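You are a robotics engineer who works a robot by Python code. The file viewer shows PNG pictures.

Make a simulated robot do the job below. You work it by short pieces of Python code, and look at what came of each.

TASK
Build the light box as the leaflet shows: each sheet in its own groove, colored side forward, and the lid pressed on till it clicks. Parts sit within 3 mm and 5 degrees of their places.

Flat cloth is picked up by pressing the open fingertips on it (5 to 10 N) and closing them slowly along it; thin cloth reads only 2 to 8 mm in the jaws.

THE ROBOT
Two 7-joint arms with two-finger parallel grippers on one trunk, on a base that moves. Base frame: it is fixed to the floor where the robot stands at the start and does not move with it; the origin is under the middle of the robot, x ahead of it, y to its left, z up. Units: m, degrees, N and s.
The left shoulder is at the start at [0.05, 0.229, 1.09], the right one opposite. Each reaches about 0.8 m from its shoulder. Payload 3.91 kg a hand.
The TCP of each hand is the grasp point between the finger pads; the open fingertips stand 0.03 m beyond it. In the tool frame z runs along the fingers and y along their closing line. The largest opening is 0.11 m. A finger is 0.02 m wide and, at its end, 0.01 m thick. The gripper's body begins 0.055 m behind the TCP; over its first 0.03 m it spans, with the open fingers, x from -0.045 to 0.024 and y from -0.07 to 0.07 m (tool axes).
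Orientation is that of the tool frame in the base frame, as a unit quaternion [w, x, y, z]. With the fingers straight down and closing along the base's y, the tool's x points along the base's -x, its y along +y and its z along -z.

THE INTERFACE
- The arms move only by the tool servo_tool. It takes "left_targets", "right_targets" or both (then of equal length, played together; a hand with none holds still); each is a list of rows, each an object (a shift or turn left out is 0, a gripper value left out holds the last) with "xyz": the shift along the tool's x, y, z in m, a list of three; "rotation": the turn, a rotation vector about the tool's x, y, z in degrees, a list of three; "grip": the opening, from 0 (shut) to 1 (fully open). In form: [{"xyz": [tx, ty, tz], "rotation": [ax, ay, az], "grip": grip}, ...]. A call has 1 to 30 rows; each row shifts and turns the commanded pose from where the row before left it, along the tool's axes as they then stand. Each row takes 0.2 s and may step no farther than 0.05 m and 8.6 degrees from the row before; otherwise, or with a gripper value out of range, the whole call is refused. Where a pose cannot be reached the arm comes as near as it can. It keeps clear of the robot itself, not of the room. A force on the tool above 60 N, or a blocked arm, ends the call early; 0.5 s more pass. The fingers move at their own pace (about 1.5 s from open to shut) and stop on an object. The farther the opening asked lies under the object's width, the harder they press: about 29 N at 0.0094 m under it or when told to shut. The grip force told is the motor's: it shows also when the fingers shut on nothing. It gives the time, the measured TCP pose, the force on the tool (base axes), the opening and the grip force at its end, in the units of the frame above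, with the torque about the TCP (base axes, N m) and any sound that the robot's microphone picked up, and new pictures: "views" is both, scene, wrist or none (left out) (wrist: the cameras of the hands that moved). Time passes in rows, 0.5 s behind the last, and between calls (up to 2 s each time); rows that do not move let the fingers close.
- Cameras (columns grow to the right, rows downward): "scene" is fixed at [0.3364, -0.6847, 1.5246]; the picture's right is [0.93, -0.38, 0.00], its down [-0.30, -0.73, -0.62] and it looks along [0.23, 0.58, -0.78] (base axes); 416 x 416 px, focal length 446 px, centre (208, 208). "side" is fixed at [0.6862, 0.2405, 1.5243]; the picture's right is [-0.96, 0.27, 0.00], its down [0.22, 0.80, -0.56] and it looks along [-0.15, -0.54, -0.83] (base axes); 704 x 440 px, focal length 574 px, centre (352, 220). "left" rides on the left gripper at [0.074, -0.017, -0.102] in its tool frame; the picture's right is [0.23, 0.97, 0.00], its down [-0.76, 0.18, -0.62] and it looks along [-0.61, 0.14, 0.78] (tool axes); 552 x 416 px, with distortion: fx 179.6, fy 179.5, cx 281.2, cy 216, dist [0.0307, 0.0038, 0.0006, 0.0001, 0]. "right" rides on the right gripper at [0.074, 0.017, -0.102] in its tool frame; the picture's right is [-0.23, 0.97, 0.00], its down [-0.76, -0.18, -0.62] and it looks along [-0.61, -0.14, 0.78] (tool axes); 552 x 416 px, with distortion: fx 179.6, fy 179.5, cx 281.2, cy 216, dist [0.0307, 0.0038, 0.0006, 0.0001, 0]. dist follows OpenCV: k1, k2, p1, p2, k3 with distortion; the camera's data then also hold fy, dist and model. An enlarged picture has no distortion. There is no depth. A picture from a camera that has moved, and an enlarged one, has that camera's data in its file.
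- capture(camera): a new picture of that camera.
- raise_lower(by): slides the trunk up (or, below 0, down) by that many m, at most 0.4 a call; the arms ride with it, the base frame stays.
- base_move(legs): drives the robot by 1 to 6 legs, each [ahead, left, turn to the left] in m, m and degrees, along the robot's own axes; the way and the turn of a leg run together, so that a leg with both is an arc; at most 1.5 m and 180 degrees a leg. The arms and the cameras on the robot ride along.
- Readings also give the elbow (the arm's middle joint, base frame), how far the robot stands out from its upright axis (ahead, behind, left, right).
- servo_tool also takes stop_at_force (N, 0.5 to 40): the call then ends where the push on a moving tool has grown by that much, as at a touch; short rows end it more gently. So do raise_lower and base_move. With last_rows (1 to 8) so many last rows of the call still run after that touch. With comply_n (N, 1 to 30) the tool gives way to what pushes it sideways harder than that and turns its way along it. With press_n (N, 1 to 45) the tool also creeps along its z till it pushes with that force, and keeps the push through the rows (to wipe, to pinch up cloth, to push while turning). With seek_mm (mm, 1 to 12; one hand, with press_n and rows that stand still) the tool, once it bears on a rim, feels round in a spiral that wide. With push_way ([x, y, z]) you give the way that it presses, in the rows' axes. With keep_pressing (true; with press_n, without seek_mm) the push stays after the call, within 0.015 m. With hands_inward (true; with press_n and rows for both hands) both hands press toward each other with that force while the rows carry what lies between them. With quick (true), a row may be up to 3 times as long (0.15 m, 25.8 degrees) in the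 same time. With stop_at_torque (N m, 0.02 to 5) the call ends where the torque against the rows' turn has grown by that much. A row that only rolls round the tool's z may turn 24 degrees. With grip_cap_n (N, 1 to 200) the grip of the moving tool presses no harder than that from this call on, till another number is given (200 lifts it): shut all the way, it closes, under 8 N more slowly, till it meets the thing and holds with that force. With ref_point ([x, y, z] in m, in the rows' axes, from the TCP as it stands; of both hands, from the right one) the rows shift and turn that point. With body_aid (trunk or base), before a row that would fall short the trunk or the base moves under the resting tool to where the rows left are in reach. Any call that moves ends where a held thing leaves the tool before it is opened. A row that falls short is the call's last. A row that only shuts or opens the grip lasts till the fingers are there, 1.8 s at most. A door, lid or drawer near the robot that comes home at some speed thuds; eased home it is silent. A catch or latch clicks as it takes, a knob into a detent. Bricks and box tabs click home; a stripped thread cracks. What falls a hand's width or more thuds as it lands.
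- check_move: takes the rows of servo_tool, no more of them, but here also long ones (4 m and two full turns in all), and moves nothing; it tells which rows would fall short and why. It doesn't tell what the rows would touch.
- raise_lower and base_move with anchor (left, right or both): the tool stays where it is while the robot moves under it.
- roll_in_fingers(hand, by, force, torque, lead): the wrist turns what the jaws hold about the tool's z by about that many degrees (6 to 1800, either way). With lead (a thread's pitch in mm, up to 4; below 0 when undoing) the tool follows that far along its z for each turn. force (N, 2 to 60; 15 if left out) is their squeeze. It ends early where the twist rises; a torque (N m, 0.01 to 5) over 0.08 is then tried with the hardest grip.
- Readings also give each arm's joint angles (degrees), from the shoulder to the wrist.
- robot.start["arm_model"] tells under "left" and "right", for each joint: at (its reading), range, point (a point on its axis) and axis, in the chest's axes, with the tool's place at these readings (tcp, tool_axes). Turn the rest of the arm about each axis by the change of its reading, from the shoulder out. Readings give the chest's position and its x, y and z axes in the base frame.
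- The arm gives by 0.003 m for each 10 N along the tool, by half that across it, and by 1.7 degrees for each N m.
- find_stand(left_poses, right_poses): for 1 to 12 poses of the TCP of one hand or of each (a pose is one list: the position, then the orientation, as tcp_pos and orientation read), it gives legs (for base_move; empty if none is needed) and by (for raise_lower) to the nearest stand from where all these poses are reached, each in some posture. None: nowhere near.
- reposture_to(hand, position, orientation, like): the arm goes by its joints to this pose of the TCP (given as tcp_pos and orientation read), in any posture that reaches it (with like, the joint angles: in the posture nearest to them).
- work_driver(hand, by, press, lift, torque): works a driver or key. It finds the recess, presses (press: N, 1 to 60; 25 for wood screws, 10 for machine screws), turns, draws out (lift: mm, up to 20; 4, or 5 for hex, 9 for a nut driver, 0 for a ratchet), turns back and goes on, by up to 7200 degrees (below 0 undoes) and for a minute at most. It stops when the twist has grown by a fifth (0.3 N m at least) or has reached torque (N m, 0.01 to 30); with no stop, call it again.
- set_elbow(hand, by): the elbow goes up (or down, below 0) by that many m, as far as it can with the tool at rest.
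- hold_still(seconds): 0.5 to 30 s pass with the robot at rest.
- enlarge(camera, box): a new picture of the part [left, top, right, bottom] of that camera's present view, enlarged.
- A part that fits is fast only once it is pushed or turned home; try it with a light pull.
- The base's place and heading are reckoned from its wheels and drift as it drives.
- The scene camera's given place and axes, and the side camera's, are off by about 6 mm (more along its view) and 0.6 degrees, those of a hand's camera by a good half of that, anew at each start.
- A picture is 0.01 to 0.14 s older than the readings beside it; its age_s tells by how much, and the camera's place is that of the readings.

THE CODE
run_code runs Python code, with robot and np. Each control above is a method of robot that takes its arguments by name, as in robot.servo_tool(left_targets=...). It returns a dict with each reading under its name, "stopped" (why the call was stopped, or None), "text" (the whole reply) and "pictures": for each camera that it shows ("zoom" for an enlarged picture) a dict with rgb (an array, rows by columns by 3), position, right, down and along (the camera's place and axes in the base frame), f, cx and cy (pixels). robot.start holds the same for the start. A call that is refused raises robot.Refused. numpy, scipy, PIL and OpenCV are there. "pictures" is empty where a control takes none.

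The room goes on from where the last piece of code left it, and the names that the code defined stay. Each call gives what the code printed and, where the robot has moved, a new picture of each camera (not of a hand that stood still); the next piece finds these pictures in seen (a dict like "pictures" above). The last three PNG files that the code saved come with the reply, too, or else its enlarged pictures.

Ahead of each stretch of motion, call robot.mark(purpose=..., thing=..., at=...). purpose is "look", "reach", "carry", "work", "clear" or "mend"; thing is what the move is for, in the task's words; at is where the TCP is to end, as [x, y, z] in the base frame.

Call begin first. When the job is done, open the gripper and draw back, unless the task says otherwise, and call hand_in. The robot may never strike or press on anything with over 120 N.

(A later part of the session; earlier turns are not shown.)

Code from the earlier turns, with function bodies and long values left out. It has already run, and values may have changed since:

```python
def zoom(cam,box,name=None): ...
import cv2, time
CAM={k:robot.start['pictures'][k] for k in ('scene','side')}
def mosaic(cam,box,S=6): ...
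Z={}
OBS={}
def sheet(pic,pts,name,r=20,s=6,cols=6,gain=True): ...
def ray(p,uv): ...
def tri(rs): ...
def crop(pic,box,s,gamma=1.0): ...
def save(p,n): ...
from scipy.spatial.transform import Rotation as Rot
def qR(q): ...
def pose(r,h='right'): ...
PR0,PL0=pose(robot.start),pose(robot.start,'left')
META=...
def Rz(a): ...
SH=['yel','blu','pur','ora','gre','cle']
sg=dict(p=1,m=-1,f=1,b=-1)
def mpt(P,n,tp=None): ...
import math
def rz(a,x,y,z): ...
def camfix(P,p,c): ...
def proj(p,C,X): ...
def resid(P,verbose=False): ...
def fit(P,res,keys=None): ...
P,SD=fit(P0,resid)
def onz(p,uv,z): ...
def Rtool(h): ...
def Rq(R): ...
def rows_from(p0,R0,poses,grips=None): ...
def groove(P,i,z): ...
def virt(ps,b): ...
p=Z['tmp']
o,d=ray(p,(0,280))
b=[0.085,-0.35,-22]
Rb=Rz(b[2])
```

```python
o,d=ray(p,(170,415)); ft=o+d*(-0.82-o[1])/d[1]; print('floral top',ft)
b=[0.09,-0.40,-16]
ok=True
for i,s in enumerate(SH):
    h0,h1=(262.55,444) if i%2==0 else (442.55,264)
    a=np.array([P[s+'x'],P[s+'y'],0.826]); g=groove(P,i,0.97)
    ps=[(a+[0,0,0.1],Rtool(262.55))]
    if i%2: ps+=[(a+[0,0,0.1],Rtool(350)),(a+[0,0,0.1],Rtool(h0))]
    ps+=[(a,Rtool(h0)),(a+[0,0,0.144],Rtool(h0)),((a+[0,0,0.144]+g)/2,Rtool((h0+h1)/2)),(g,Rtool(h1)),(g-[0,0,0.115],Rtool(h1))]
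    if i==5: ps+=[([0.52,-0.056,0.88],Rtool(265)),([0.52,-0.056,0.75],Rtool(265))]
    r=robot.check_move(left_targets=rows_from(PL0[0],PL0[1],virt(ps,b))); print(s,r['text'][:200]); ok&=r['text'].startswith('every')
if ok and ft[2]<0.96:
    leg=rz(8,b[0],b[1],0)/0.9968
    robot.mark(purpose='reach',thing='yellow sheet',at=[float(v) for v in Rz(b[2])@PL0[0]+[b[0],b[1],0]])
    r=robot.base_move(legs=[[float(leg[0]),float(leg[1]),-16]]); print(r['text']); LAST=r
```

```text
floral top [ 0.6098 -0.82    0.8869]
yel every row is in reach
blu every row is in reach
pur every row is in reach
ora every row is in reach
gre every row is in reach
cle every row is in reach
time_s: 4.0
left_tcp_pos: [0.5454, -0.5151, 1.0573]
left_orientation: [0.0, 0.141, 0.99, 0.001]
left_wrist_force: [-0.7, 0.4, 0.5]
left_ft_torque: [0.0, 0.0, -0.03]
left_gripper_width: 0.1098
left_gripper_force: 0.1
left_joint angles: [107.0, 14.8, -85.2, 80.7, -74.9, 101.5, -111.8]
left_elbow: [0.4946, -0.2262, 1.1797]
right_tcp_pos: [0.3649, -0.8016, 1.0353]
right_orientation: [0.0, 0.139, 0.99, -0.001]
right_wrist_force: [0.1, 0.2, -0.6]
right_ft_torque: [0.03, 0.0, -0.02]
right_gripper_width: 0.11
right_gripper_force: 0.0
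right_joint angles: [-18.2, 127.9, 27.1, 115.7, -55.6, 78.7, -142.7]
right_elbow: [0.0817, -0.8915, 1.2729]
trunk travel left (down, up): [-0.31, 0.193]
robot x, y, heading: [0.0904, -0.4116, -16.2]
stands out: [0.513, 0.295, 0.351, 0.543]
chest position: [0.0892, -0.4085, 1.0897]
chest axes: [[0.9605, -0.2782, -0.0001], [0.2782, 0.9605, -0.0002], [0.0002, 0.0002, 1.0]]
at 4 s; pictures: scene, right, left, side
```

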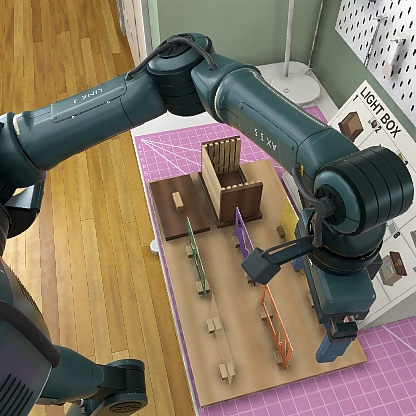

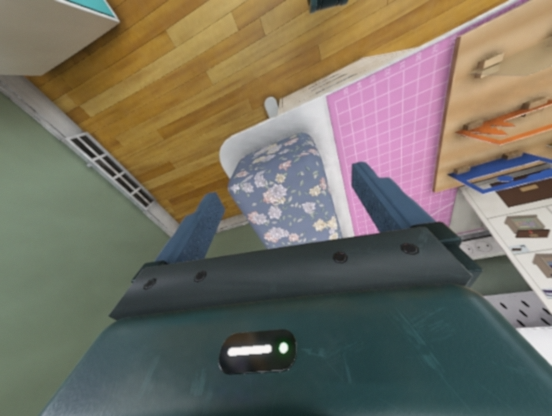

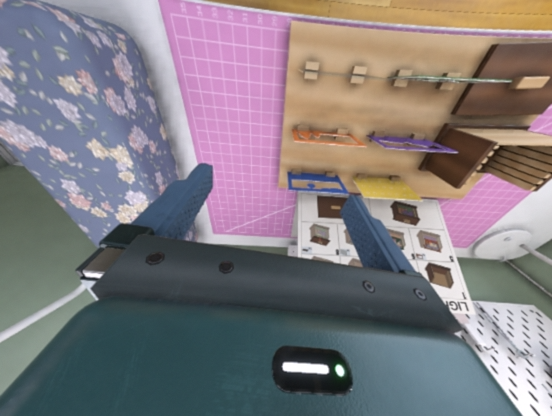

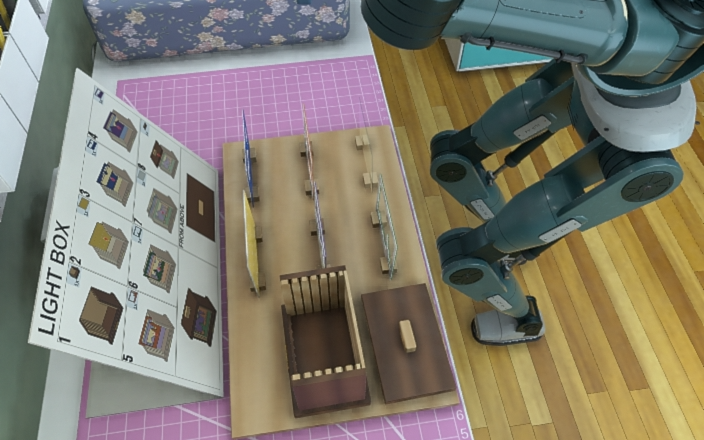

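```python
AM=robot.start['arm_model']['left']
def fk(q):
    p=np.array(AM['tcp']);R=np.array(AM['tool_axes']).T
    for i in range(6,-1,-1):
        ax=np.array(AM['axis'][i]);ax/=np.linalg.norm(ax);c=np.array(AM['point'][i])
        Q=Rot.from_rotvec(ax*(q[i]-AM['at'][i]),degrees=True).as_matrix(); p=c+Q@(p-c);R=Q@R
    return p,R
CH=np.array([0.0898,-0.4100,1.09]);CR=Rz(-16.16)
def fkw(r):
    p,R=fk(r['left_joint angles']); return CH+CR@p,CR@R
print(fkw(LAST)[0],LAST['left_tcp_pos'])
Z['L1a']=zoom('left',[270,55,470,206],'a.png');Z['L1b']=zoom('left',[400,70,552,196],'b.png');Z['S1']=zoom('scene',[305,300,375,370],'c.png')
print({a:b for a,b in Z['L1a'].items() if a!='rgb'})
print({a:b for a,b in Z['S1'].items() if a!='rgb'})
```

```text
[ 0.5459 -0.5168  1.0552] [0.5454, -0.5151, 1.0573]
{'position': array([ 0.4697, -0.5117,  1.1567]), 'right': array([0.0532, 0.9986, 0.0009]), 'down': array([ 0.7805, -0.0422,  0.6238]), 'along': array([ 0.6229, -0.0325, -0.7816]), 'f': 508.0, 'cx': 34.0, 'cy': 444.8, 'age_s': 0.051}
{'position': array([ 0.3364, -0.6847,  1.5246]), 'right': array([ 0.9265, -0.3764,  0.    ]), 'down': array([-0.2951, -0.7264, -0.6207]), 'along': array([ 0.2336,  0.5751, -0.784 ]), 'f': 2648.2, 'cx': -576.5, 'cy': -546.7, 'age_s': 0.104}
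at 4 s; pictures: a.png, b.png, c.png
```

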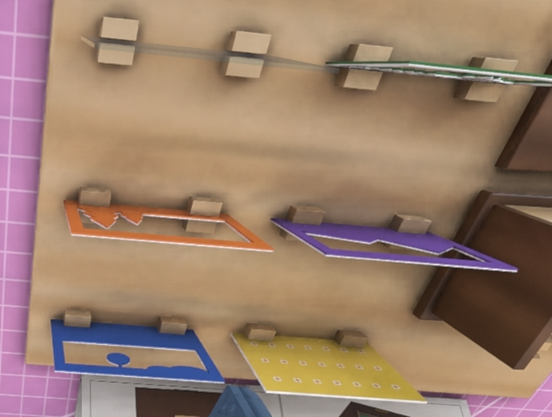

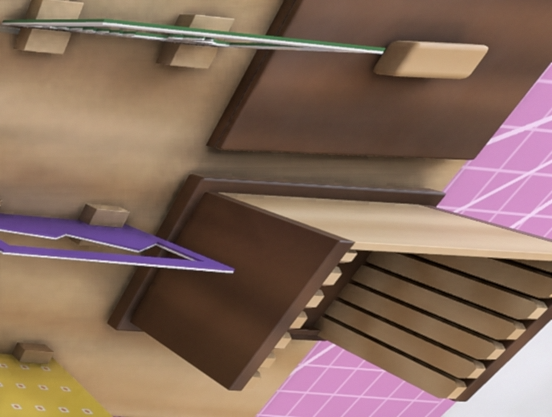

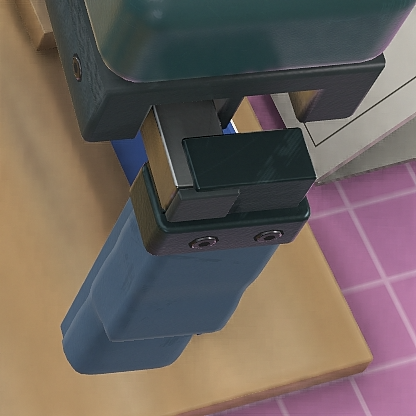

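```python
OBS['L1a']=dict(ora_bm=(64,201),ora_tm=(72,235),ora_tp=(273,250),pur_bm=(270,219),pur_tm=(323,255),pur_tp=(518,270),blu_bm=(51,320),blu_tm=(55,372),blu_tp=(224,382),yel_bm=(231,333),yel_tm=(266,393),yel_tp=(427,402),gre_bm=(326,64),brd_pm=(27,362))
OBS['L1b']=dict(pur_tp=(234,271),gre_tp=(385,51),box_bm=(337,240),box_fm=(229,391),win_bm=(355,241),bas_bm=(203,177))
OBS['S1']=dict(scr_pm=(203,243.5),scr_mm=(268.5,236))
STOP={}
def addstop(k_,r):
    p,R=fkw(r); q,S,w=pose(r,'left')
    print('fk',p,'read-fk mm',((q-p)*1000).round(1),'deg',Rot.from_matrix(S@R.T).as_rotvec(degrees=True).round(2))
    STOP[k_]=(0.8*p+0.2*q,Rot.from_matrix([R,S]).mean([0.7,0.3]).as_matrix(),w)
addstop(1,LAST)
META.update(L1a=('left',1,1),L1b=('left',1,1.3),S1=('scene',1,1.5))
pl=robot.start['pictures']['left']
RLC=Rtool(180).T@np.array([pl['right'],pl['down'],pl['along']]).T; u,_,vt=np.linalg.svd(RLC);RLC=u@vt; PLC=np.array([0.0742,-0.0172,-0.1024])
O0=np.array([0.6,-0.25,0])
def r2w(P,p,R): Q=Rz(P['oa']); return O0+Q@(np.array(p)-O0)+[P['ox'],P['oy'],0],Q@R
def w2r(P,p,R): Q=Rz(-P['oa']); return O0+Q@(np.array(p)-O0-[P['ox'],P['oy'],0]),Q@R
def tpose(P,k_):
    p,R=r2w(P,*STOP[k_][:2]); e=np.array([P.get(f'e{k_}_{i}',0) for i in range(6)])
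    return p+e[:3],Rot.from_rotvec(e[3:]).as_matrix()@R,STOP[k_][2]
def getcam(P,n):
    c,tp,s=META[n]
    if isinstance(tp,int):
        tp=tpose(P,tp)
        if c=='left':
            e=np.array([P[f'left{i}'] for i in range(6)])
            return (tp[0]+tp[1]@(PLC+RLC@e[:3]),tp[1]@RLC@Rot.from_rotvec(e[3:]).as_matrix()),tp
    return camfix(P,Z[n],c),tp
def resid(P,verbose=False):
    r=[]
    for n,ob in OBS.items():
        s=META[n][2];C,tp=getcam(P,n)
        e=proj(Z[n],C,np.array([mpt(P,a,tp) for a in ob]))-np.array(list(ob.values()))
        if verbose: print(n,'rms',np.sqrt((e**2).mean()).round(2),[(a,x.round(1).tolist()) for a,x in zip(ob,e) if np.abs(x).max()>2.2*s],end='; ')
        r+=list(e.ravel()/s)
    for c in ('scene','side','left','right'):
        k_=1 if c in('scene','side') else 0.55
        r+=[P[f'{c}{i}']/(k_*[0.004,0.004,0.007,0.007,0.007,0.007][i]) for i in range(6)]
    for k_ in STOP: r+=[P.get(f'e{k_}_{i}',0)/(0.0004 if i<3 else 0.0012) for i in range(6)]
    r+=[P['oa']/1.0]
    return np.array(r)
P.update(ox=0.,oy=0.,oa=0.)
def refit(show=('zb','ox','oy','oa','bx','by','ba','sa','sb','sc','left0','left1','left2','sw','wi')):
    global P,SD
    for k_ in STOP:
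        for i in range(6): P.setdefault(f'e{k_}_{i}',0.)
    P,SD=fit(P,resid); resid(P,True); print()
    print(', '.join(f'{a}={P[a]:.4f}±{SD[a]:.4f}' for a in show))
t=time.time();refit();print(time.time()-t)
```

```text
fk [ 0.5459 -0.5168  1.0552] read-fk mm [-0.5  1.7  2.1] deg [ 0.05 -0.1  -0.12]
MS rms 0.62 []; MD rms 0.57 []; BS rms 1.38 []; BD rms 1.08 []; L0a rms 1.7 [('lid_mp', [0.6, 4.7]), ('box_bp', [2.6, -1.1]), ('bas_bp', [0.7, 3.9])]; L0b rms 0.62 []; R0a rms 0.98 [('brd_mm', [-1.7, 2.7])]; R0b rms 2.39 [('lid_mm', [3.4, 1.1]), ('lid_pp', [-3.8, 0.1]), ('bas_bp', [5.8, 2.8])]; S0r rms 0.61 []; S0l rms 0.62 []; D0r rms 1.23 []; D0l rms 0.8 []; L1a rms 0.98 [('pur_tm', [3.5, -0.6])]; L1b rms 0.99 []; S1 rms 0.36 []; 
zb=0.7072±0.0022, ox=-0.0033±0.0010, oy=0.0084±0.0009, oa=0.0373±0.1280, bx=0.6421±0.0005, by=-0.0705±0.0004, ba=-5.9801±0.0688, sa=0.0055±0.0001, sb=0.0163±0.0005, sc=-0.0510±0.0021, left0=-0.0021±0.0006, left1=-0.0015±0.0014, left2=0.0004±0.0017, sw=0.0688±0.0001, wi=0.0701±0.0002
1.02632737159729
at 4 s; pictures: none, as the robot has not moved
```

```python
def ramp(n,a=3,b=3):
    v=np.ones(n)
    for i in range(a): v[i]=min(v[i],(i+1)/(a+1))
    for i in range(b): v[n-1-i]=min(v[n-1-i],(i+1)/(b+1))
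    return np.cumsum(v)/v.sum()
def sm(t): t=np.clip(t,0,1); return t*t*(3-2*t)
def head(R): return math.degrees(math.atan2(R[1,0],R[0,0]))
CMD=(STOP[1][0].copy(),STOP[1][1].copy())
def brief(r):
    print({a:r[a] for a in ('stopped','time_s','left_tcp_pos','left_wrist_force','left_ft_torque','left_gripper_width','left_gripper_force','left_joint angles','chest position','trunk travel left (down, up)')})
    for a in r:
        if a not in robot.start and a!='pictures': print(a,r[a])
def go(poses,grips=None,**kw):
    global CMD,LAST
    ps=[w2r(P,*x) for x in poses]
    LAST=robot.servo_tool(left_targets=rows_from(CMD[0],CMD[1],ps,grips),**kw)
    brief(LAST)
    CMD=ps[-1]
    p,R=fkw(LAST); print('fk-cmd mm',((p-CMD[0])*1000).round(1),'deg',Rot.from_matrix(R@CMD[1].T).as_rotvec(degrees=True).round(2))
    return LAST
def mark(pu,th,p): robot.mark(purpose=pu,thing=th,at=[float(v) for v in w2r(P,p,np.eye(3))[0]])
def cur(): return r2w(P,*CMD)
def turnR(R0,R1,dh,s):
    E=Rot.from_matrix(R1@(Rz(dh)@R0).T).as_rotvec()
    return Rot.from_rotvec(E*s).as_matrix()@Rz(dh*s)@R0
p0,R0=cur(); p1=np.array([P['yelx'],P['yely'],P['zb']+P['sh']+0.03+0.015]); R1=Rtool(270+P['da'])
n=15;S=ramp(n)
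poses=[(p0+(p1-p0)*np.array([s,s,s**1.5]),turnR(R0,R1,98.7,s)) for s in S]
mark('reach','yellow sheet',p1)
go(poses,[1-(1-0.2)*min(1,(i+1)/11) for i in range(n)])
addstop(2,LAST)
```

```text
{'stopped': None, 'time_s': 7.4, 'left_tcp_pos': [0.7158, -0.2659, 0.8517], 'left_wrist_force': [0.7, -0.7, -0.4], 'left_ft_torque': [0.0, 0.0, 0.0], 'left_gripper_width': 0.0223, 'left_gripper_force': 0.1, 'left_joint angles': [89.2, 43.7, -98.2, 70.9, -87.6, 81.7, -54.4], 'chest position': [0.0879, -0.4091, 1.0908], 'trunk travel left (down, up)': [-0.31, 0.193]}
left joints allow a turn about the tool's z of [110.0, -220.0]
fk-cmd mm [ 0.9 -0.9 -1.7] deg [ 0.05  0.16 -0.16]
fk [ 0.7149 -0.2668  0.8505] read-fk mm [0.9 0.9 1.2] deg [-0.13 -0.07 -0.08]
at 7 s; pictures: scene, left, side
```

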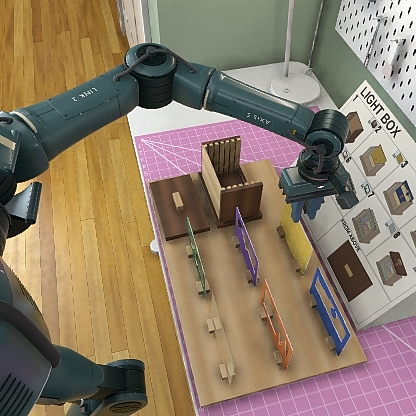

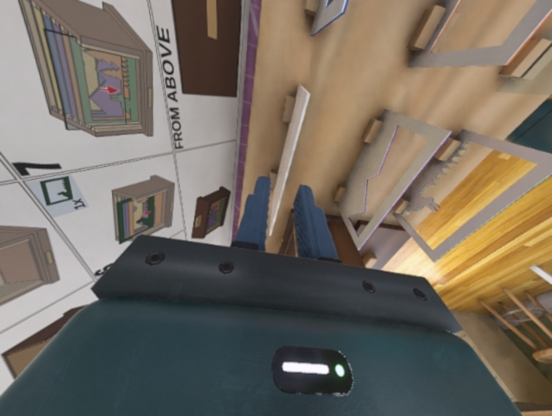

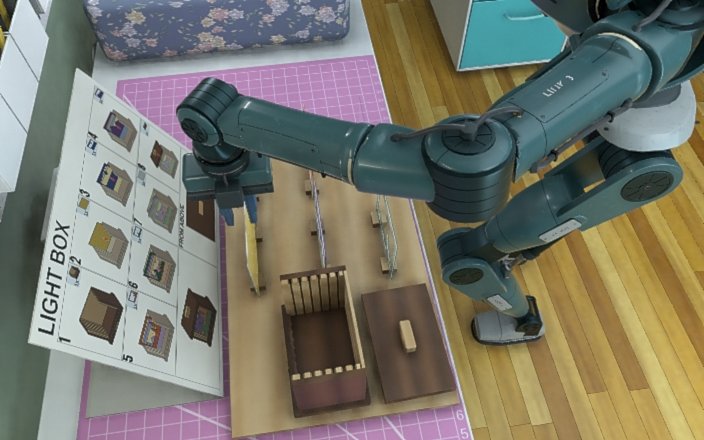

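```python
def overlay(n,names=None,pts=None,s=2):
    C,tp=getcam(P,n); im=cv2.resize(Z[n]['rgb'],None,fx=s,fy=s,interpolation=cv2.INTER_CUBIC)
    X={a:mpt(P,a,tp) for a in (names or [])}; X.update(pts or {})
    for a,x in X.items():
        u,v=proj(Z[n],C,x)*s
        if 0<u<im.shape[1] and 0<v<im.shape[0]:
            cv2.circle(im,(int(round((u-.5)*16)),int(round((v-.5)*16))),24,(255,0,0),-1,cv2.LINE_AA,4)
    return im
def tips(k_):
    p,R,w=tpose(P,k_); return {f't{a}{b}{c}':p+R@np.array([a*0.01,b*(w/2+c*0.01),0.03]) for a in(-1,1) for b in(-1,1) for c in (0,1)}
def shot(n,cam,box,k_,s=1):
    Z[n]=zoom(cam,box);META[n]=(cam,k_,s)
shot('L2a','left',[230,75,400,203],2);shot('L2b','left',[320,95,520,255],2);shot('D2','side',[175,165,295,240],2);shot('S2','scene',[270,160,340,230],2)
save(np.vstack([overlay('L2a',['yel_tm','yel_bm'],tips(2)),overlay('L2b',['pur_tm','pur_tp','pur_bm','gre_tm','gre_tp'])]),'a.png')
save(overlay('D2',[],tips(2)),'b.png');save(overlay('S2',['scr_pm','scr_mm','scr_pp','scr_mp'],tips(2)),'c.png')
print(Z['L2a']['rgb'].shape)
```

```text
(417, 552, 3)
at 7 s; pictures: a.png, b.png, c.png
```

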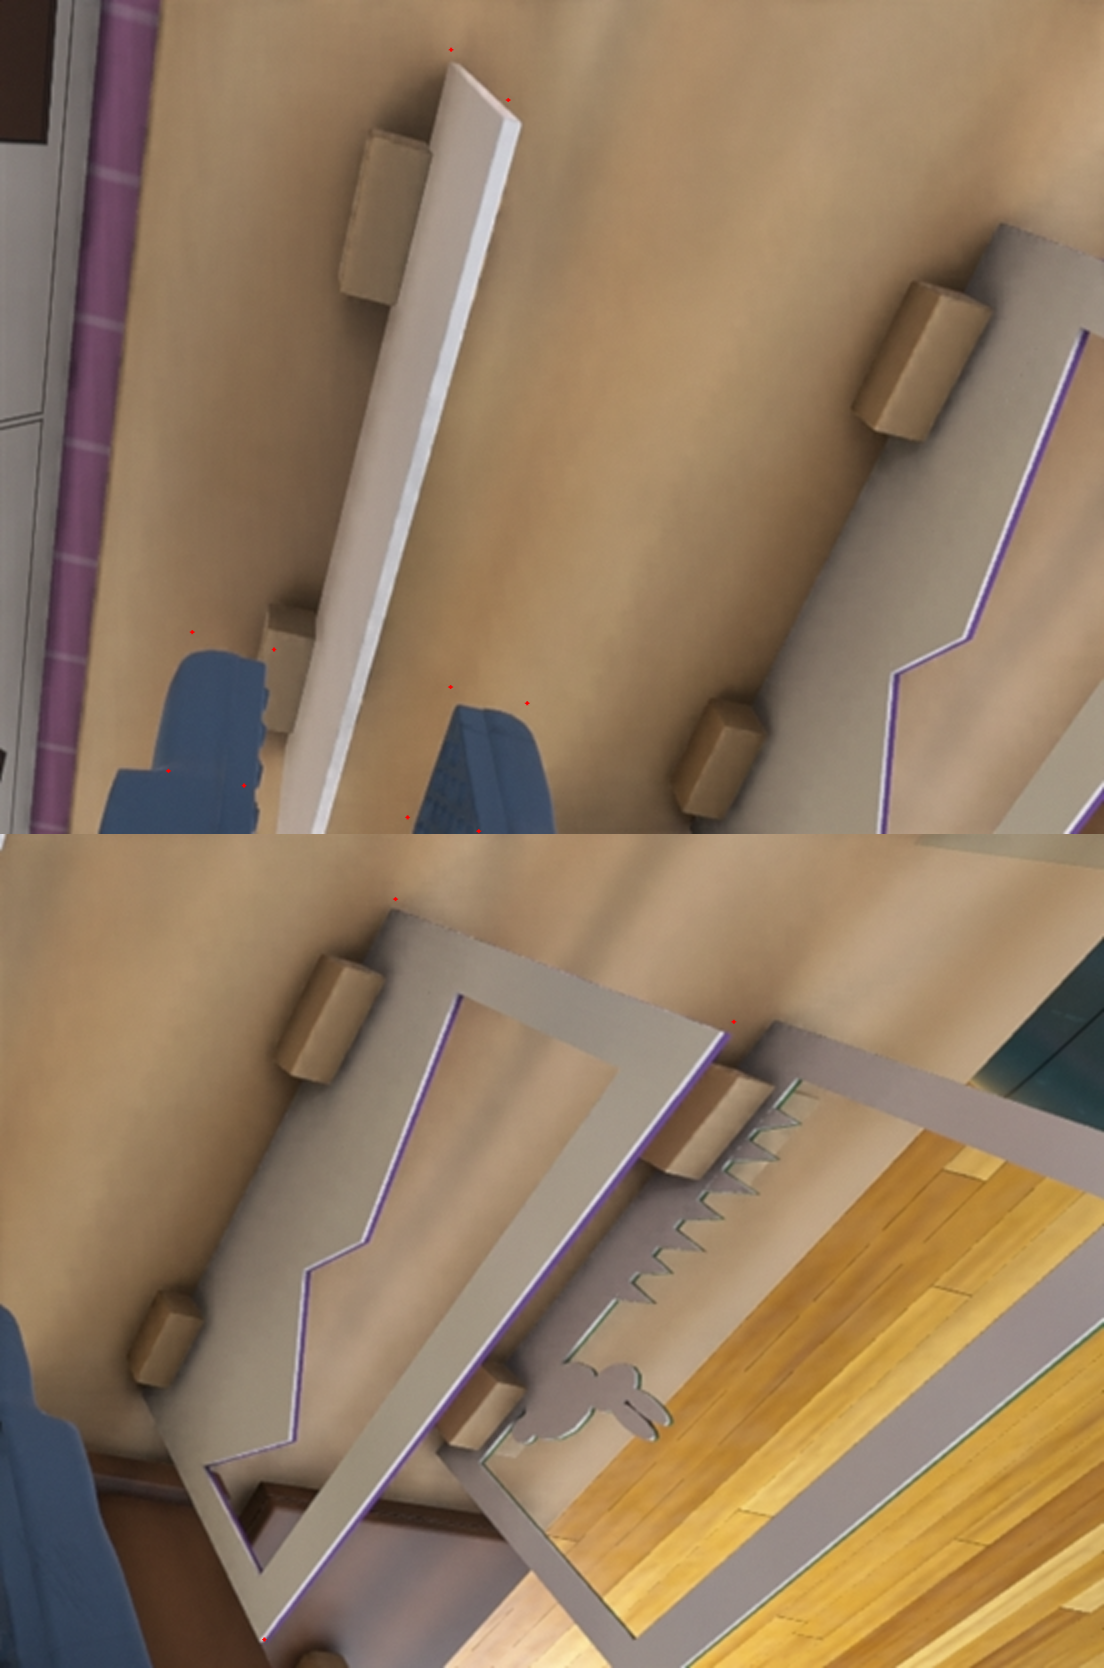

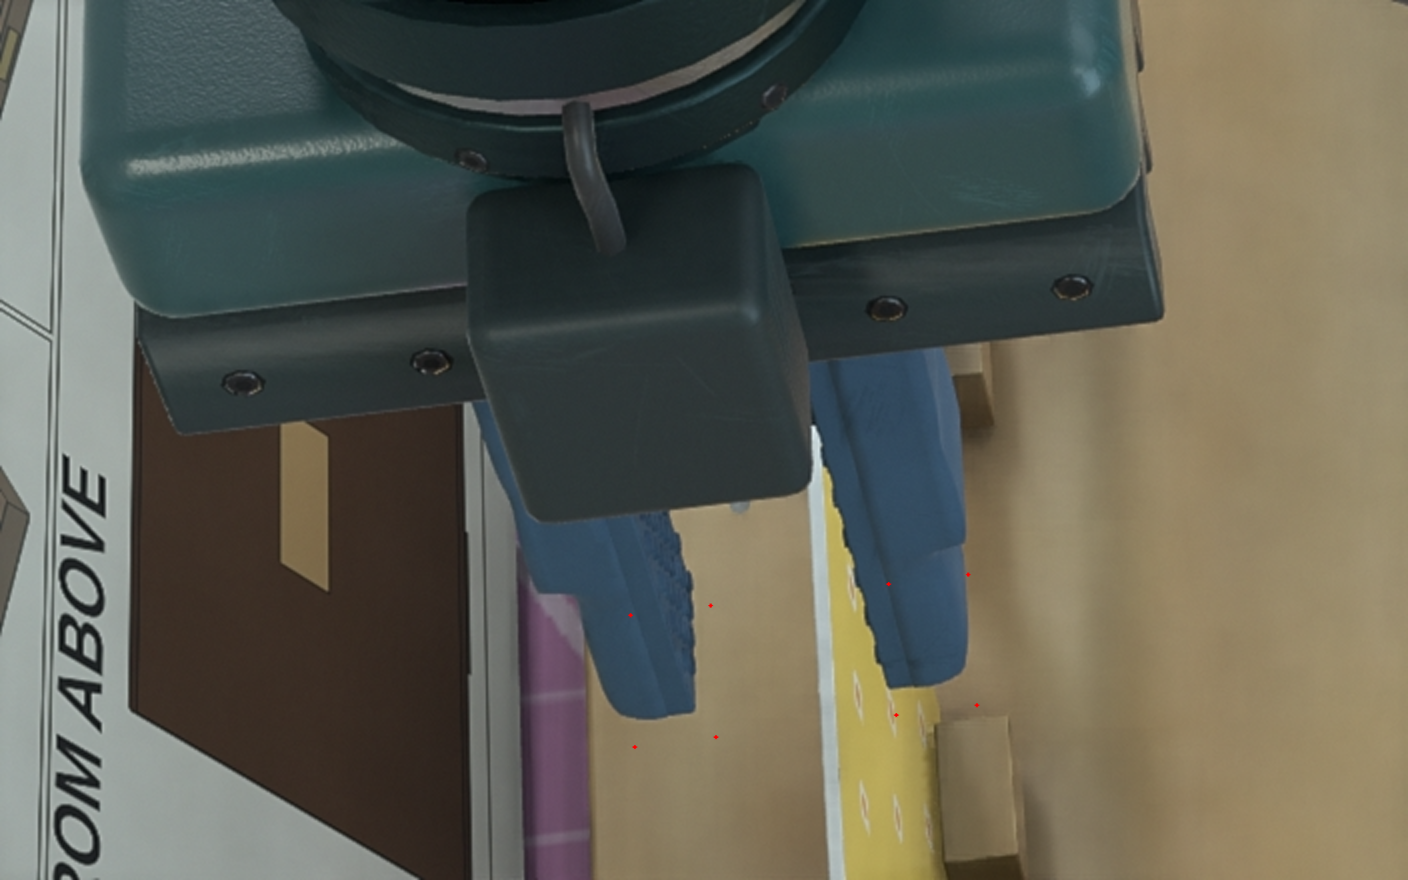

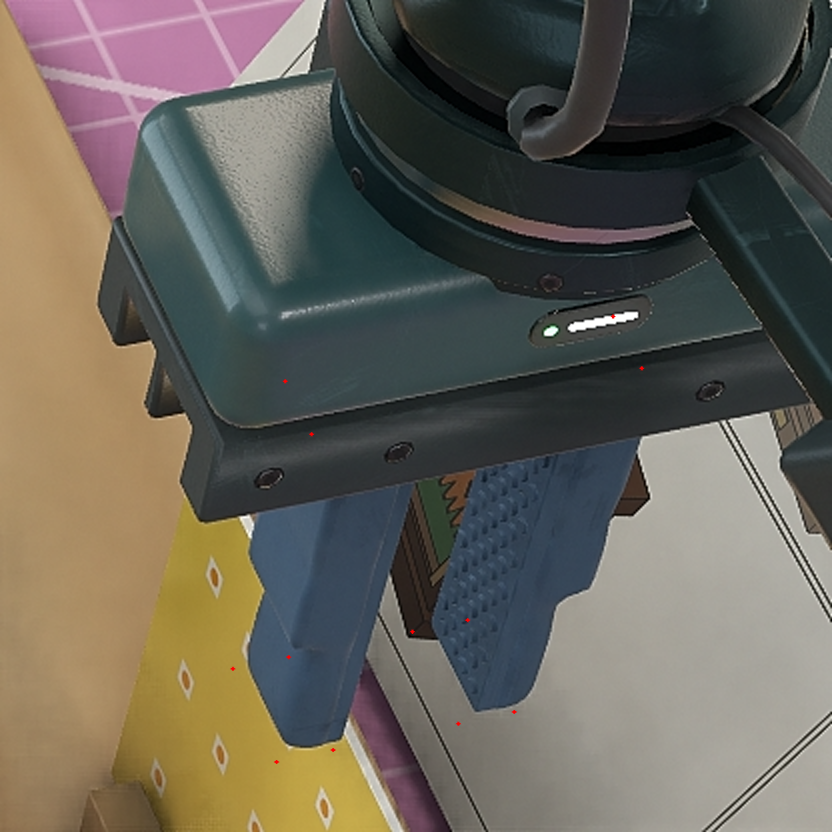

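```python
def half(d,dy=0): return {a:(u/2,(v-dy)/2) for a,(u,v) in d.items()}
OBS['L2a']=half(dict(yel_tm=(513,121),yel_bm=(454,61),pur_bm=(1003,224),tip_pm=(265,662),tip_pp=(457,705)))
OBS['L2b']=half(dict(pur_tm=(726,1033),pur_tp=(264,1641),pur_bm=(395,909),gre_bm=(777,1020),gre_bp=(440,1453)),834)
OBS['D2']=half(dict(rl_mmo=(243,383),rl_mmi=(431,362),rl_mpi=(887,308),rl_mpo=(1073,287),tip_mm=(696,711),tip_mp=(888,687)))
OBS['S2']=half(dict(rl_ppo=(269,478),rl_ppi=(399,452),rl_pmi=(710,391),tip_pp=(344,739),tip_pm=(478,711)))
_mpt=mpt
def mpt(P,n,tp=None):
    a,b=n.split('_')
    if a=='rl': return tp[0]+tp[1]@np.array([sg[b[0]]*P['ra'],sg[b[1]]*P['ry'+b[2]],P['rc']])
    if a=='tip': return tp[0]+tp[1]@np.array([sg[b[0]]*P['tx'],sg[b[1]]*(tp[2]/2+P['ty']),P['tz']])
    if a[0]=='h' and a[1:] in SH:   # held sheet, corner t/b, sign along tool x
        Q=Rot.from_rotvec([P[a+'3'],P[a+'4'],P[a+'5']]).as_matrix()
        return tp[0]+tp[1]@(np.array([P[a+'0'],P[a+'1'],P[a+'2']])+Q@np.array([sg[b[1]]*P['sw'],0,0 if b[0]=='t' else P['sh']]))
    return _mpt(P,n,tp)
_resid=resid
PRI={'tz':(0.029,0.0007),'tx':(0.009,0.0007)}
def resid(P,verbose=False): return np.r_[_resid(P,verbose),[(P[a]-m)/s for a,(m,s) in PRI.items()]]
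P.update(ra=0.022,ryi=0.027,ryo=0.05,rc=-0.06,tx=0.009,ty=0.0005,tz=0.029)
SHOW=('zb','ox','oy','oa','bx','by','ba','ra','ryi','ryo','rc','tx','ty','tz','left0','left1','left2','sw','wi','sh')
refit(SHOW+('yelx','yely'))
print([round(P[f'e2_{i}']*1000,2) for i in range(6)], tpose(P,2)[0])
shot('L2c','left',[135,215,255,305],2);shot('L2d','left',[335,245,455,335],2)
save(np.vstack([overlay('L2c',['rl_pmo','rl_pmi']),overlay('L2d',['rl_ppo','rl_ppi'])]),'a.png');print(Z['L2c']['rgb'].shape)
```

```text
MS rms 0.62 []; MD rms 0.58 []; BS rms 1.39 []; BD rms 1.08 []; L0a rms 1.76 [('lid_mp', [0.6, 5.1]), ('box_bp', [2.4, -1.0]), ('bas_bp', [0.5, 4.1])]; L0b rms 0.58 []; R0a rms 0.96 [('brd_mm', [-1.5, 2.7])]; R0b rms 2.37 [('lid_mm', [3.3, 1.0]), ('lid_pp', [-3.7, 0.1]), ('bas_bp', [5.8, 2.8])]; S0r rms 1.28 []; S0l rms 0.72 []; D0r rms 1.31 []; D0l rms 1.28 []; L1a rms 0.97 [('pur_tm', [3.5, -0.6])]; L1b rms 1.01 []; S1 rms 0.43 []; L2a rms 0.5 []; L2b rms 0.38 []; D2 rms 0.38 []; S2 rms 0.41 []; 
zb=0.7044±0.0010, ox=-0.0021±0.0006, oy=0.0074±0.0006, oa=-0.0588±0.0780, bx=0.6423±0.0004, by=-0.0703±0.0004, ba=-5.9445±0.0642, ra=0.0235±0.0004, ryi=0.0252±0.0001, ryo=0.0459±0.0002, rc=-0.0651±0.0009, tx=0.0099±0.0004, ty=0.0008±0.0001, tz=0.0287±0.0007, left0=-0.0021±0.0002, left1=-0.0029±0.0006, left2=0.0016±0.0007, sw=0.0688±0.0001, wi=0.0702±0.0001, sh=0.1002±0.0003, yelx=0.7111±0.0005, yely=-0.2575±0.0005
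[np.float64(0.22), np.float64(-0.27), np.float64(0.28), np.float64(-0.56), np.float64(0.2), np.float64(0.69)] [ 0.7132 -0.2596  0.8511]
(417, 552, 3)
at 7 s; pictures: a.png
```

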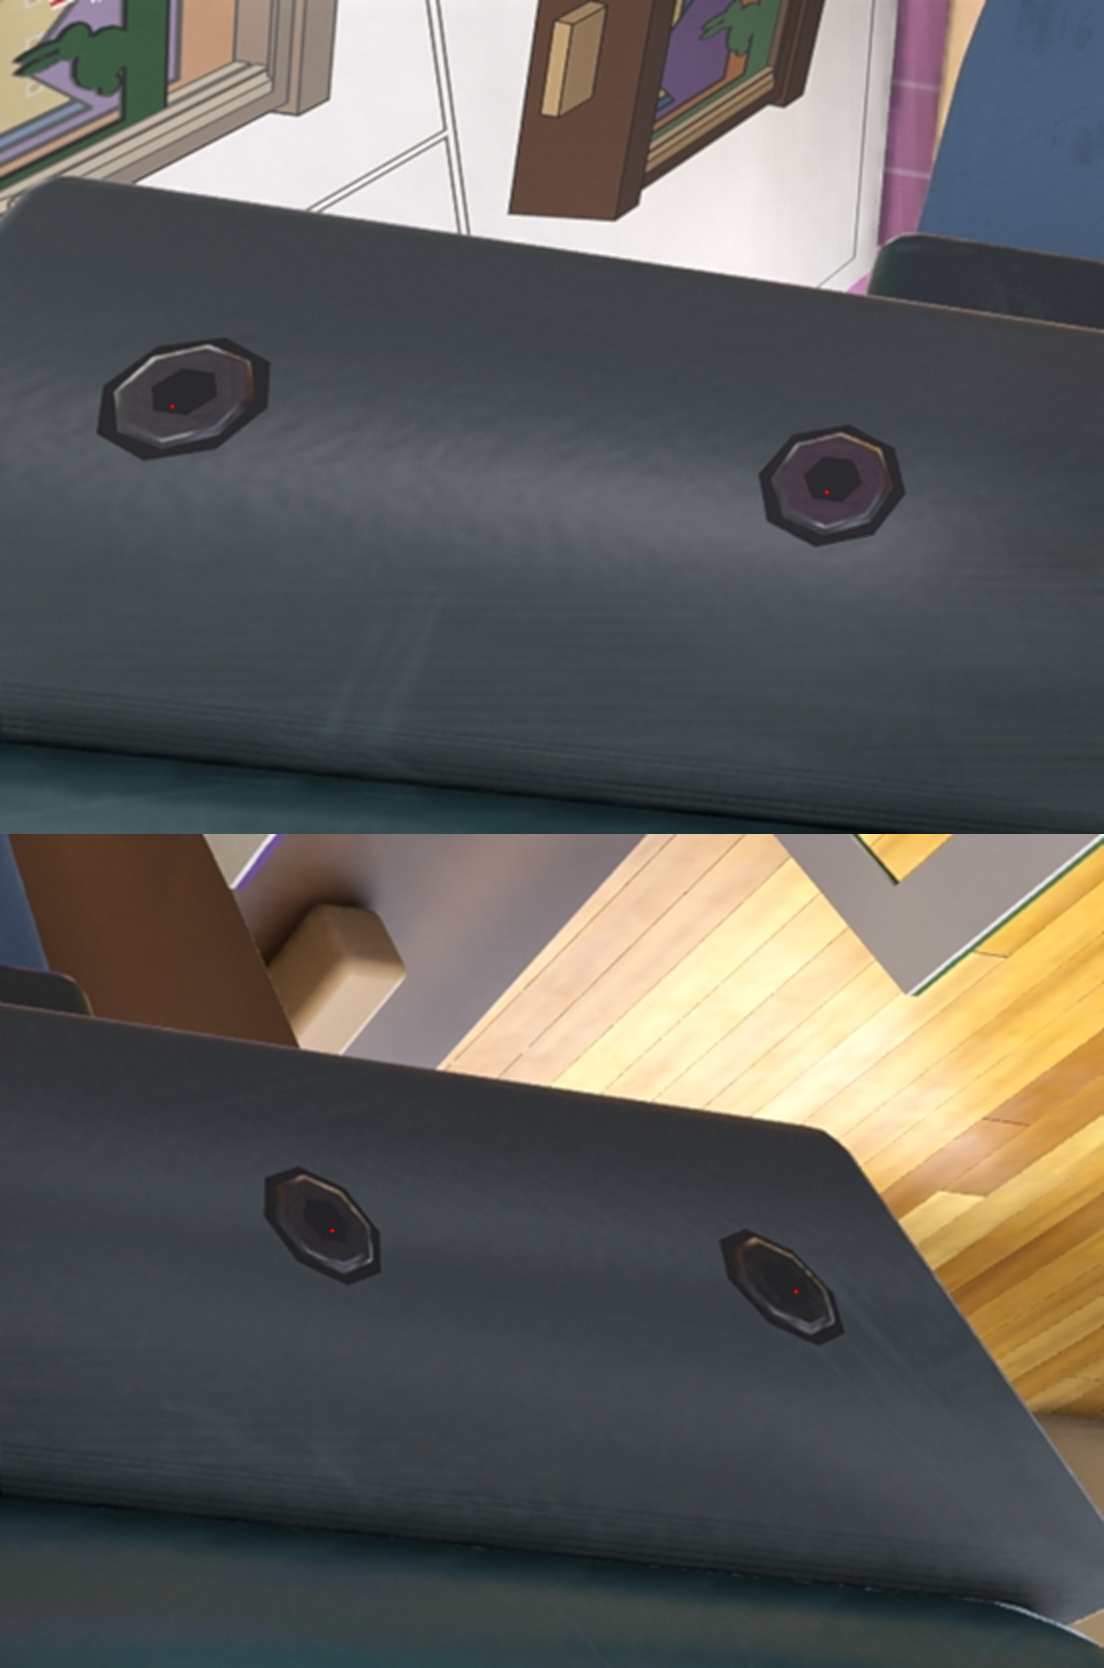

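```python
OBS['L2c']=half(dict(rl_pmo=(184,392),rl_pmi=(833,480)));OBS['L2d']=half(dict(rl_ppi=(326,1221),rl_ppo=(788,1284),gre_tp=(918,996)),834)
META['L2c']=('left',2,1.5);META['L2d']=('left',2,1.5)
refit(SHOW+('yelx','yely'))
def sync(k_):
    global CMD
    CMD=w2r(P,*tpose(P,k_)[:2])
def grasp_pt(s,dz=0): return np.array([P[s+'x'],P[s+'y'],P['zb']])+rz(P[s+'a'],-0.92*P[s+'l'],0,P['sh']+0.020+dz)
sync(2);p0,R0=cur();p1=grasp_pt('yel');R1=Rtool(270+P['da']);print(p0,p1,Rot.from_matrix(R0@R1.T).as_rotvec(degrees=True))
def descend(p0,R0,p1,R1,n=4):
    S=ramp(n,1,2)
    return [(p0+(p1-p0)*np.array([min(1,2*s),min(1,2*s),s]),turnR(R0,R1,0,min(1,2*s))) for s in S]
poses=descend(p0,R0,p1,R1)+[(p1,R1)]
mark('reach','yellow sheet',p1)
go(poses,[None]*4+[0]);addstop(3,LAST)
shot('L3','left',[240,75,380,215],3);shot('D3','side',[185,170,305,245],3);shot('S3','scene',[265,190,335,280],3)
save(overlay('L3',['yel_tm','yel_bm']),'a.png');save(overlay('D3',['rl_mmo','rl_mmi','rl_mpi','rl_mpo']),'b.png')
```

```text
MS rms 0.62 []; MD rms 0.58 []; BS rms 1.39 []; BD rms 1.08 []; L0a rms 1.8 [('lid_mp', [0.6, 5.3]), ('box_bp', [2.4, -0.9]), ('bas_bp', [0.5, 4.2])]; L0b rms 0.58 []; R0a rms 0.96 [('brd_mm', [-1.5, 2.7])]; R0b rms 2.38 [('lid_mm', [3.2, 1.0]), ('lid_pp', [-3.8, 0.1]), ('bas_bp', [5.8, 2.8])]; S0r rms 1.49 []; S0l rms 0.74 []; D0r rms 1.46 []; D0l rms 1.34 []; L1a rms 0.98 [('pur_tm', [3.5, -0.6])]; L1b rms 1.01 []; S1 rms 0.41 []; L2a rms 0.53 []; L2b rms 0.33 []; D2 rms 0.44 []; S2 rms 0.47 []; L2c rms 0.75 []; L2d rms 0.7 []; 
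zb=0.7046±0.0009, ox=-0.0019±0.0005, oy=0.0074±0.0006, oa=-0.0765±0.0760, bx=0.6423±0.0004, by=-0.0703±0.0004, ba=-5.9291±0.0634, ra=0.0233±0.0002, ryi=0.0252±0.0001, ryo=0.0459±0.0001, rc=-0.0649±0.0008, tx=0.0097±0.0003, ty=0.0008±0.0001, tz=0.0288±0.0007, left0=-0.0022±0.0001, left1=-0.0025±0.0005, left2=0.0014±0.0007, sw=0.0688±0.0001, wi=0.0702±0.0001, sh=0.1002±0.0003, yelx=0.7112±0.0005, yely=-0.2575±0.0005
[ 0.7133 -0.2596  0.8512] [ 0.7087 -0.2572  0.8249] [-0.0172  0.1506 -0.3187]
{'stopped': None, 'time_s': 9.0, 'left_tcp_pos': [0.7087, -0.2633, 0.8262], 'left_wrist_force': [0.5, -0.8, -0.3], 'left_ft_torque': [-0.01, 0.02, 0.03], 'left_gripper_width': 0.001, 'left_gripper_force': 29.2, 'left_joint angles': [86.6, 44.5, -98.7, 72.3, -89.0, 78.5, -53.2], 'chest position': [0.088, -0.4091, 1.0908], 'trunk travel left (down, up)': [-0.31, 0.193]}
left joints allow a turn about the tool's z of [110.0, -220.0]
fk-cmd mm [-1.4 -0.2 -0.2] deg [-0.11 -0.19  0.04]
fk [ 0.7092 -0.2646  0.8247] read-fk mm [-0.5  1.3  1.5] deg [0.02 0.11 0.12]
at 9 s; pictures: scene, left, side, a.png, b.png
```

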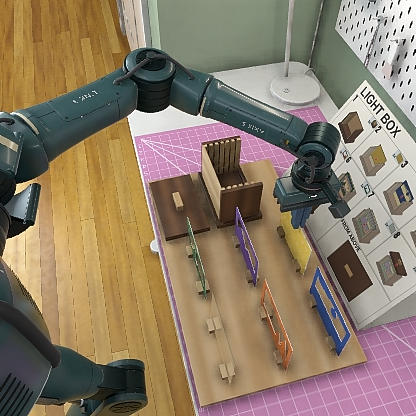

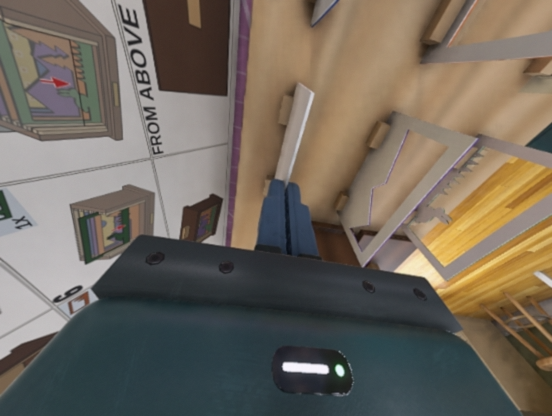

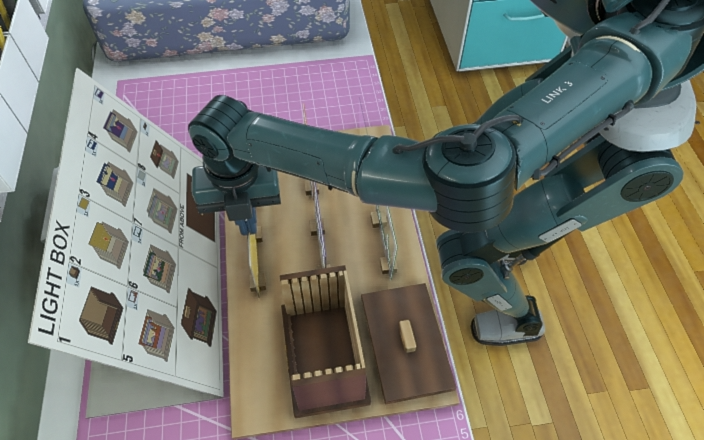

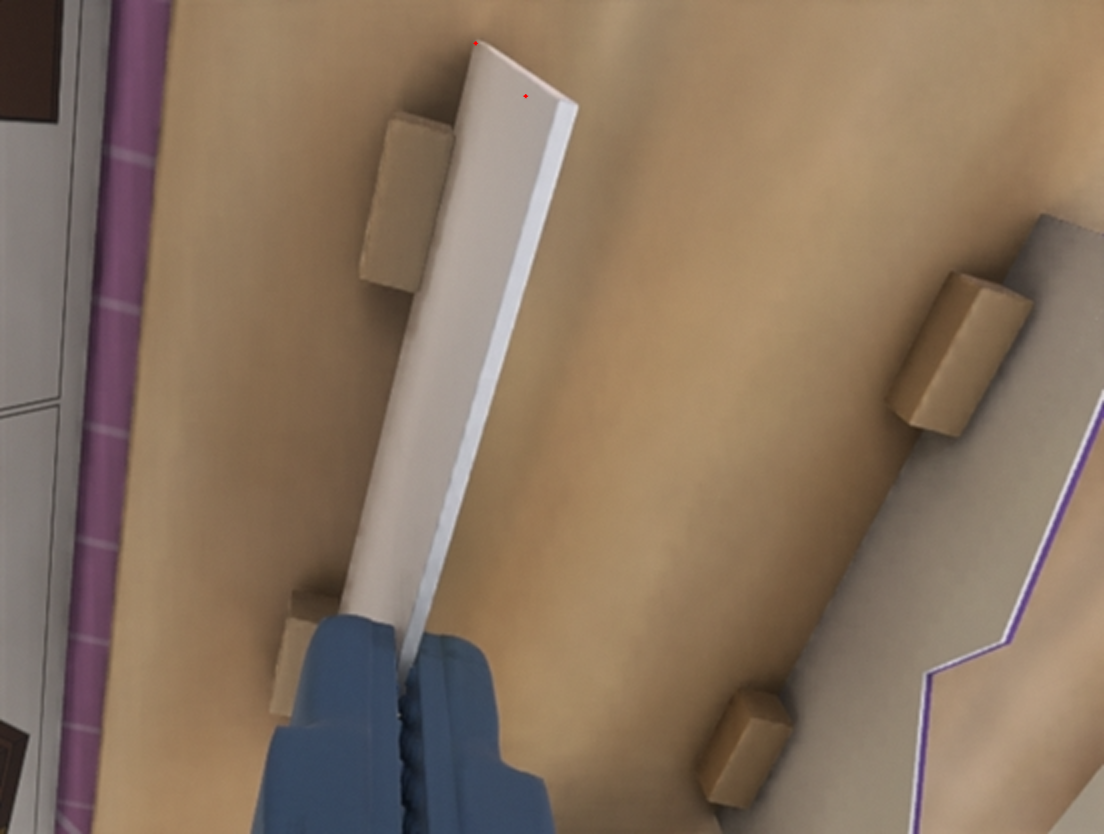

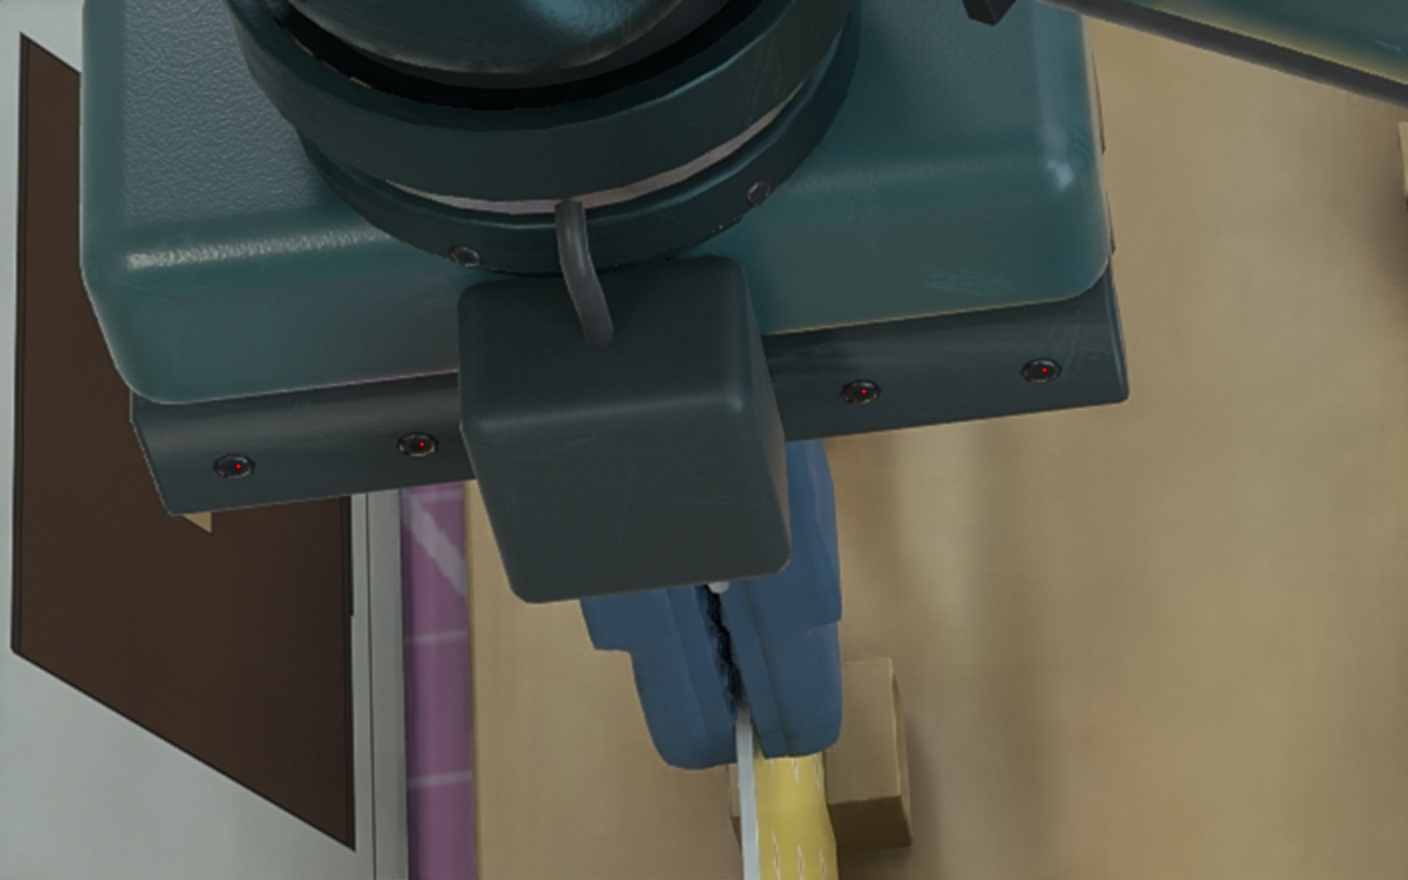

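```python
OBS['D3']=half(dict(rl_mmo=(234,467),rl_mmi=(418,446),rl_mpi=(860,392.5),rl_mpo=(1041,371)))
OBS['L3']=half(dict(pur_bm=(1045,213)))
def box_top(): return P['zb']+P['bh']
def carry(i,dh,gap=0.008):
    p0,R0=cur(); p1=groove(P,i,box_top()+gap+P['sh']+0.020); R1=Rtool((90 if dh>0 else 270)+P['ba'])
    zs=np.cumsum([0.008,0.022,0.04,0.036,0.022,0.012]);T=np.r_[np.zeros(4),ramp(25)];n=len(T)
    poses=[]
    for j in range(n):
        s=sm((j-4)/(n-7)); z=p0[2]+zs[min(j,5)]; z+=(p1[2]-z)*sm((j-(n-7))/6)
        q=p0+(p1-p0)*s;q[2]=z;poses.append((q,turnR(R0,R1,dh+P['ba']-P['da'],T[j])))
    return poses
refit(SHOW);sync(3)
poses=carry(0,180)
r=robot.check_move(left_targets=rows_from(CMD[0],CMD[1],[w2r(P,*x) for x in poses]));print(r['text'])
if r['text'].startswith('every'):
    mark('carry','yellow sheet',poses[-1][0]);go(poses);addstop(4,LAST)
```

```text
MS rms 0.62 []; MD rms 0.58 []; BS rms 1.39 []; BD rms 1.08 []; L0a rms 1.8 [('lid_mp', [0.6, 5.3]), ('box_bp', [2.4, -1.0]), ('bas_bp', [0.5, 4.2])]; L0b rms 0.58 []; R0a rms 0.96 [('brd_mm', [-1.5, 2.7])]; R0b rms 2.38 [('lid_mm', [3.2, 1.0]), ('lid_pp', [-3.8, 0.1]), ('bas_bp', [5.8, 2.8])]; S0r rms 1.39 []; S0l rms 0.75 []; D0r rms 1.48 []; D0l rms 1.35 []; L1a rms 0.98 [('pur_tm', [3.5, -0.6])]; L1b rms 1.01 []; S1 rms 0.4 []; L2a rms 0.54 []; L2b rms 0.33 []; D2 rms 0.45 []; S2 rms 0.47 []; L2c rms 0.73 []; L2d rms 0.68 []; D3 rms 0.15 []; L3 rms 0.14 []; 
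zb=0.7047±0.0009, ox=-0.0017±0.0005, oy=0.0075±0.0005, oa=-0.0880±0.0731, bx=0.6423±0.0004, by=-0.0703±0.0004, ba=-5.9260±0.0628, ra=0.0233±0.0002, ryi=0.0252±0.0001, ryo=0.0459±0.0001, rc=-0.0649±0.0008, tx=0.0097±0.0003, ty=0.0008±0.0001, tz=0.0288±0.0007, left0=-0.0022±0.0001, left1=-0.0025±0.0005, left2=0.0014±0.0007, sw=0.0688±0.0001, wi=0.0702±0.0001, sh=0.1002±0.0003
every row is in reach
{'stopped': None, 'time_s': 15.1, 'left_tcp_pos': [0.6112, -0.0734, 0.9516], 'left_wrist_force': [-0.3, 0.3, -0.2], 'left_ft_torque': [-0.03, 0.05, 0.03], 'left_gripper_width': 0.0009, 'left_gripper_force': 28.7, 'left_joint angles': [103.1, 81.1, -95.5, 97.5, -87.2, 96.9, 116.7], 'chest position': [0.0892, -0.4084, 1.0907], 'trunk travel left (down, up)': [-0.31, 0.193]}
left joints allow a turn about the tool's z of [280.0, -50.0]
fk-cmd mm [ 0.4 -0.4  0.9] deg [ 0.03 -0.28 -0.09]
fk [ 0.6119 -0.0749  0.9517] read-fk mm [-0.7  1.5 -0.1] deg [0.12 0.11 0.09]
at 15 s; pictures: scene, left, side
```

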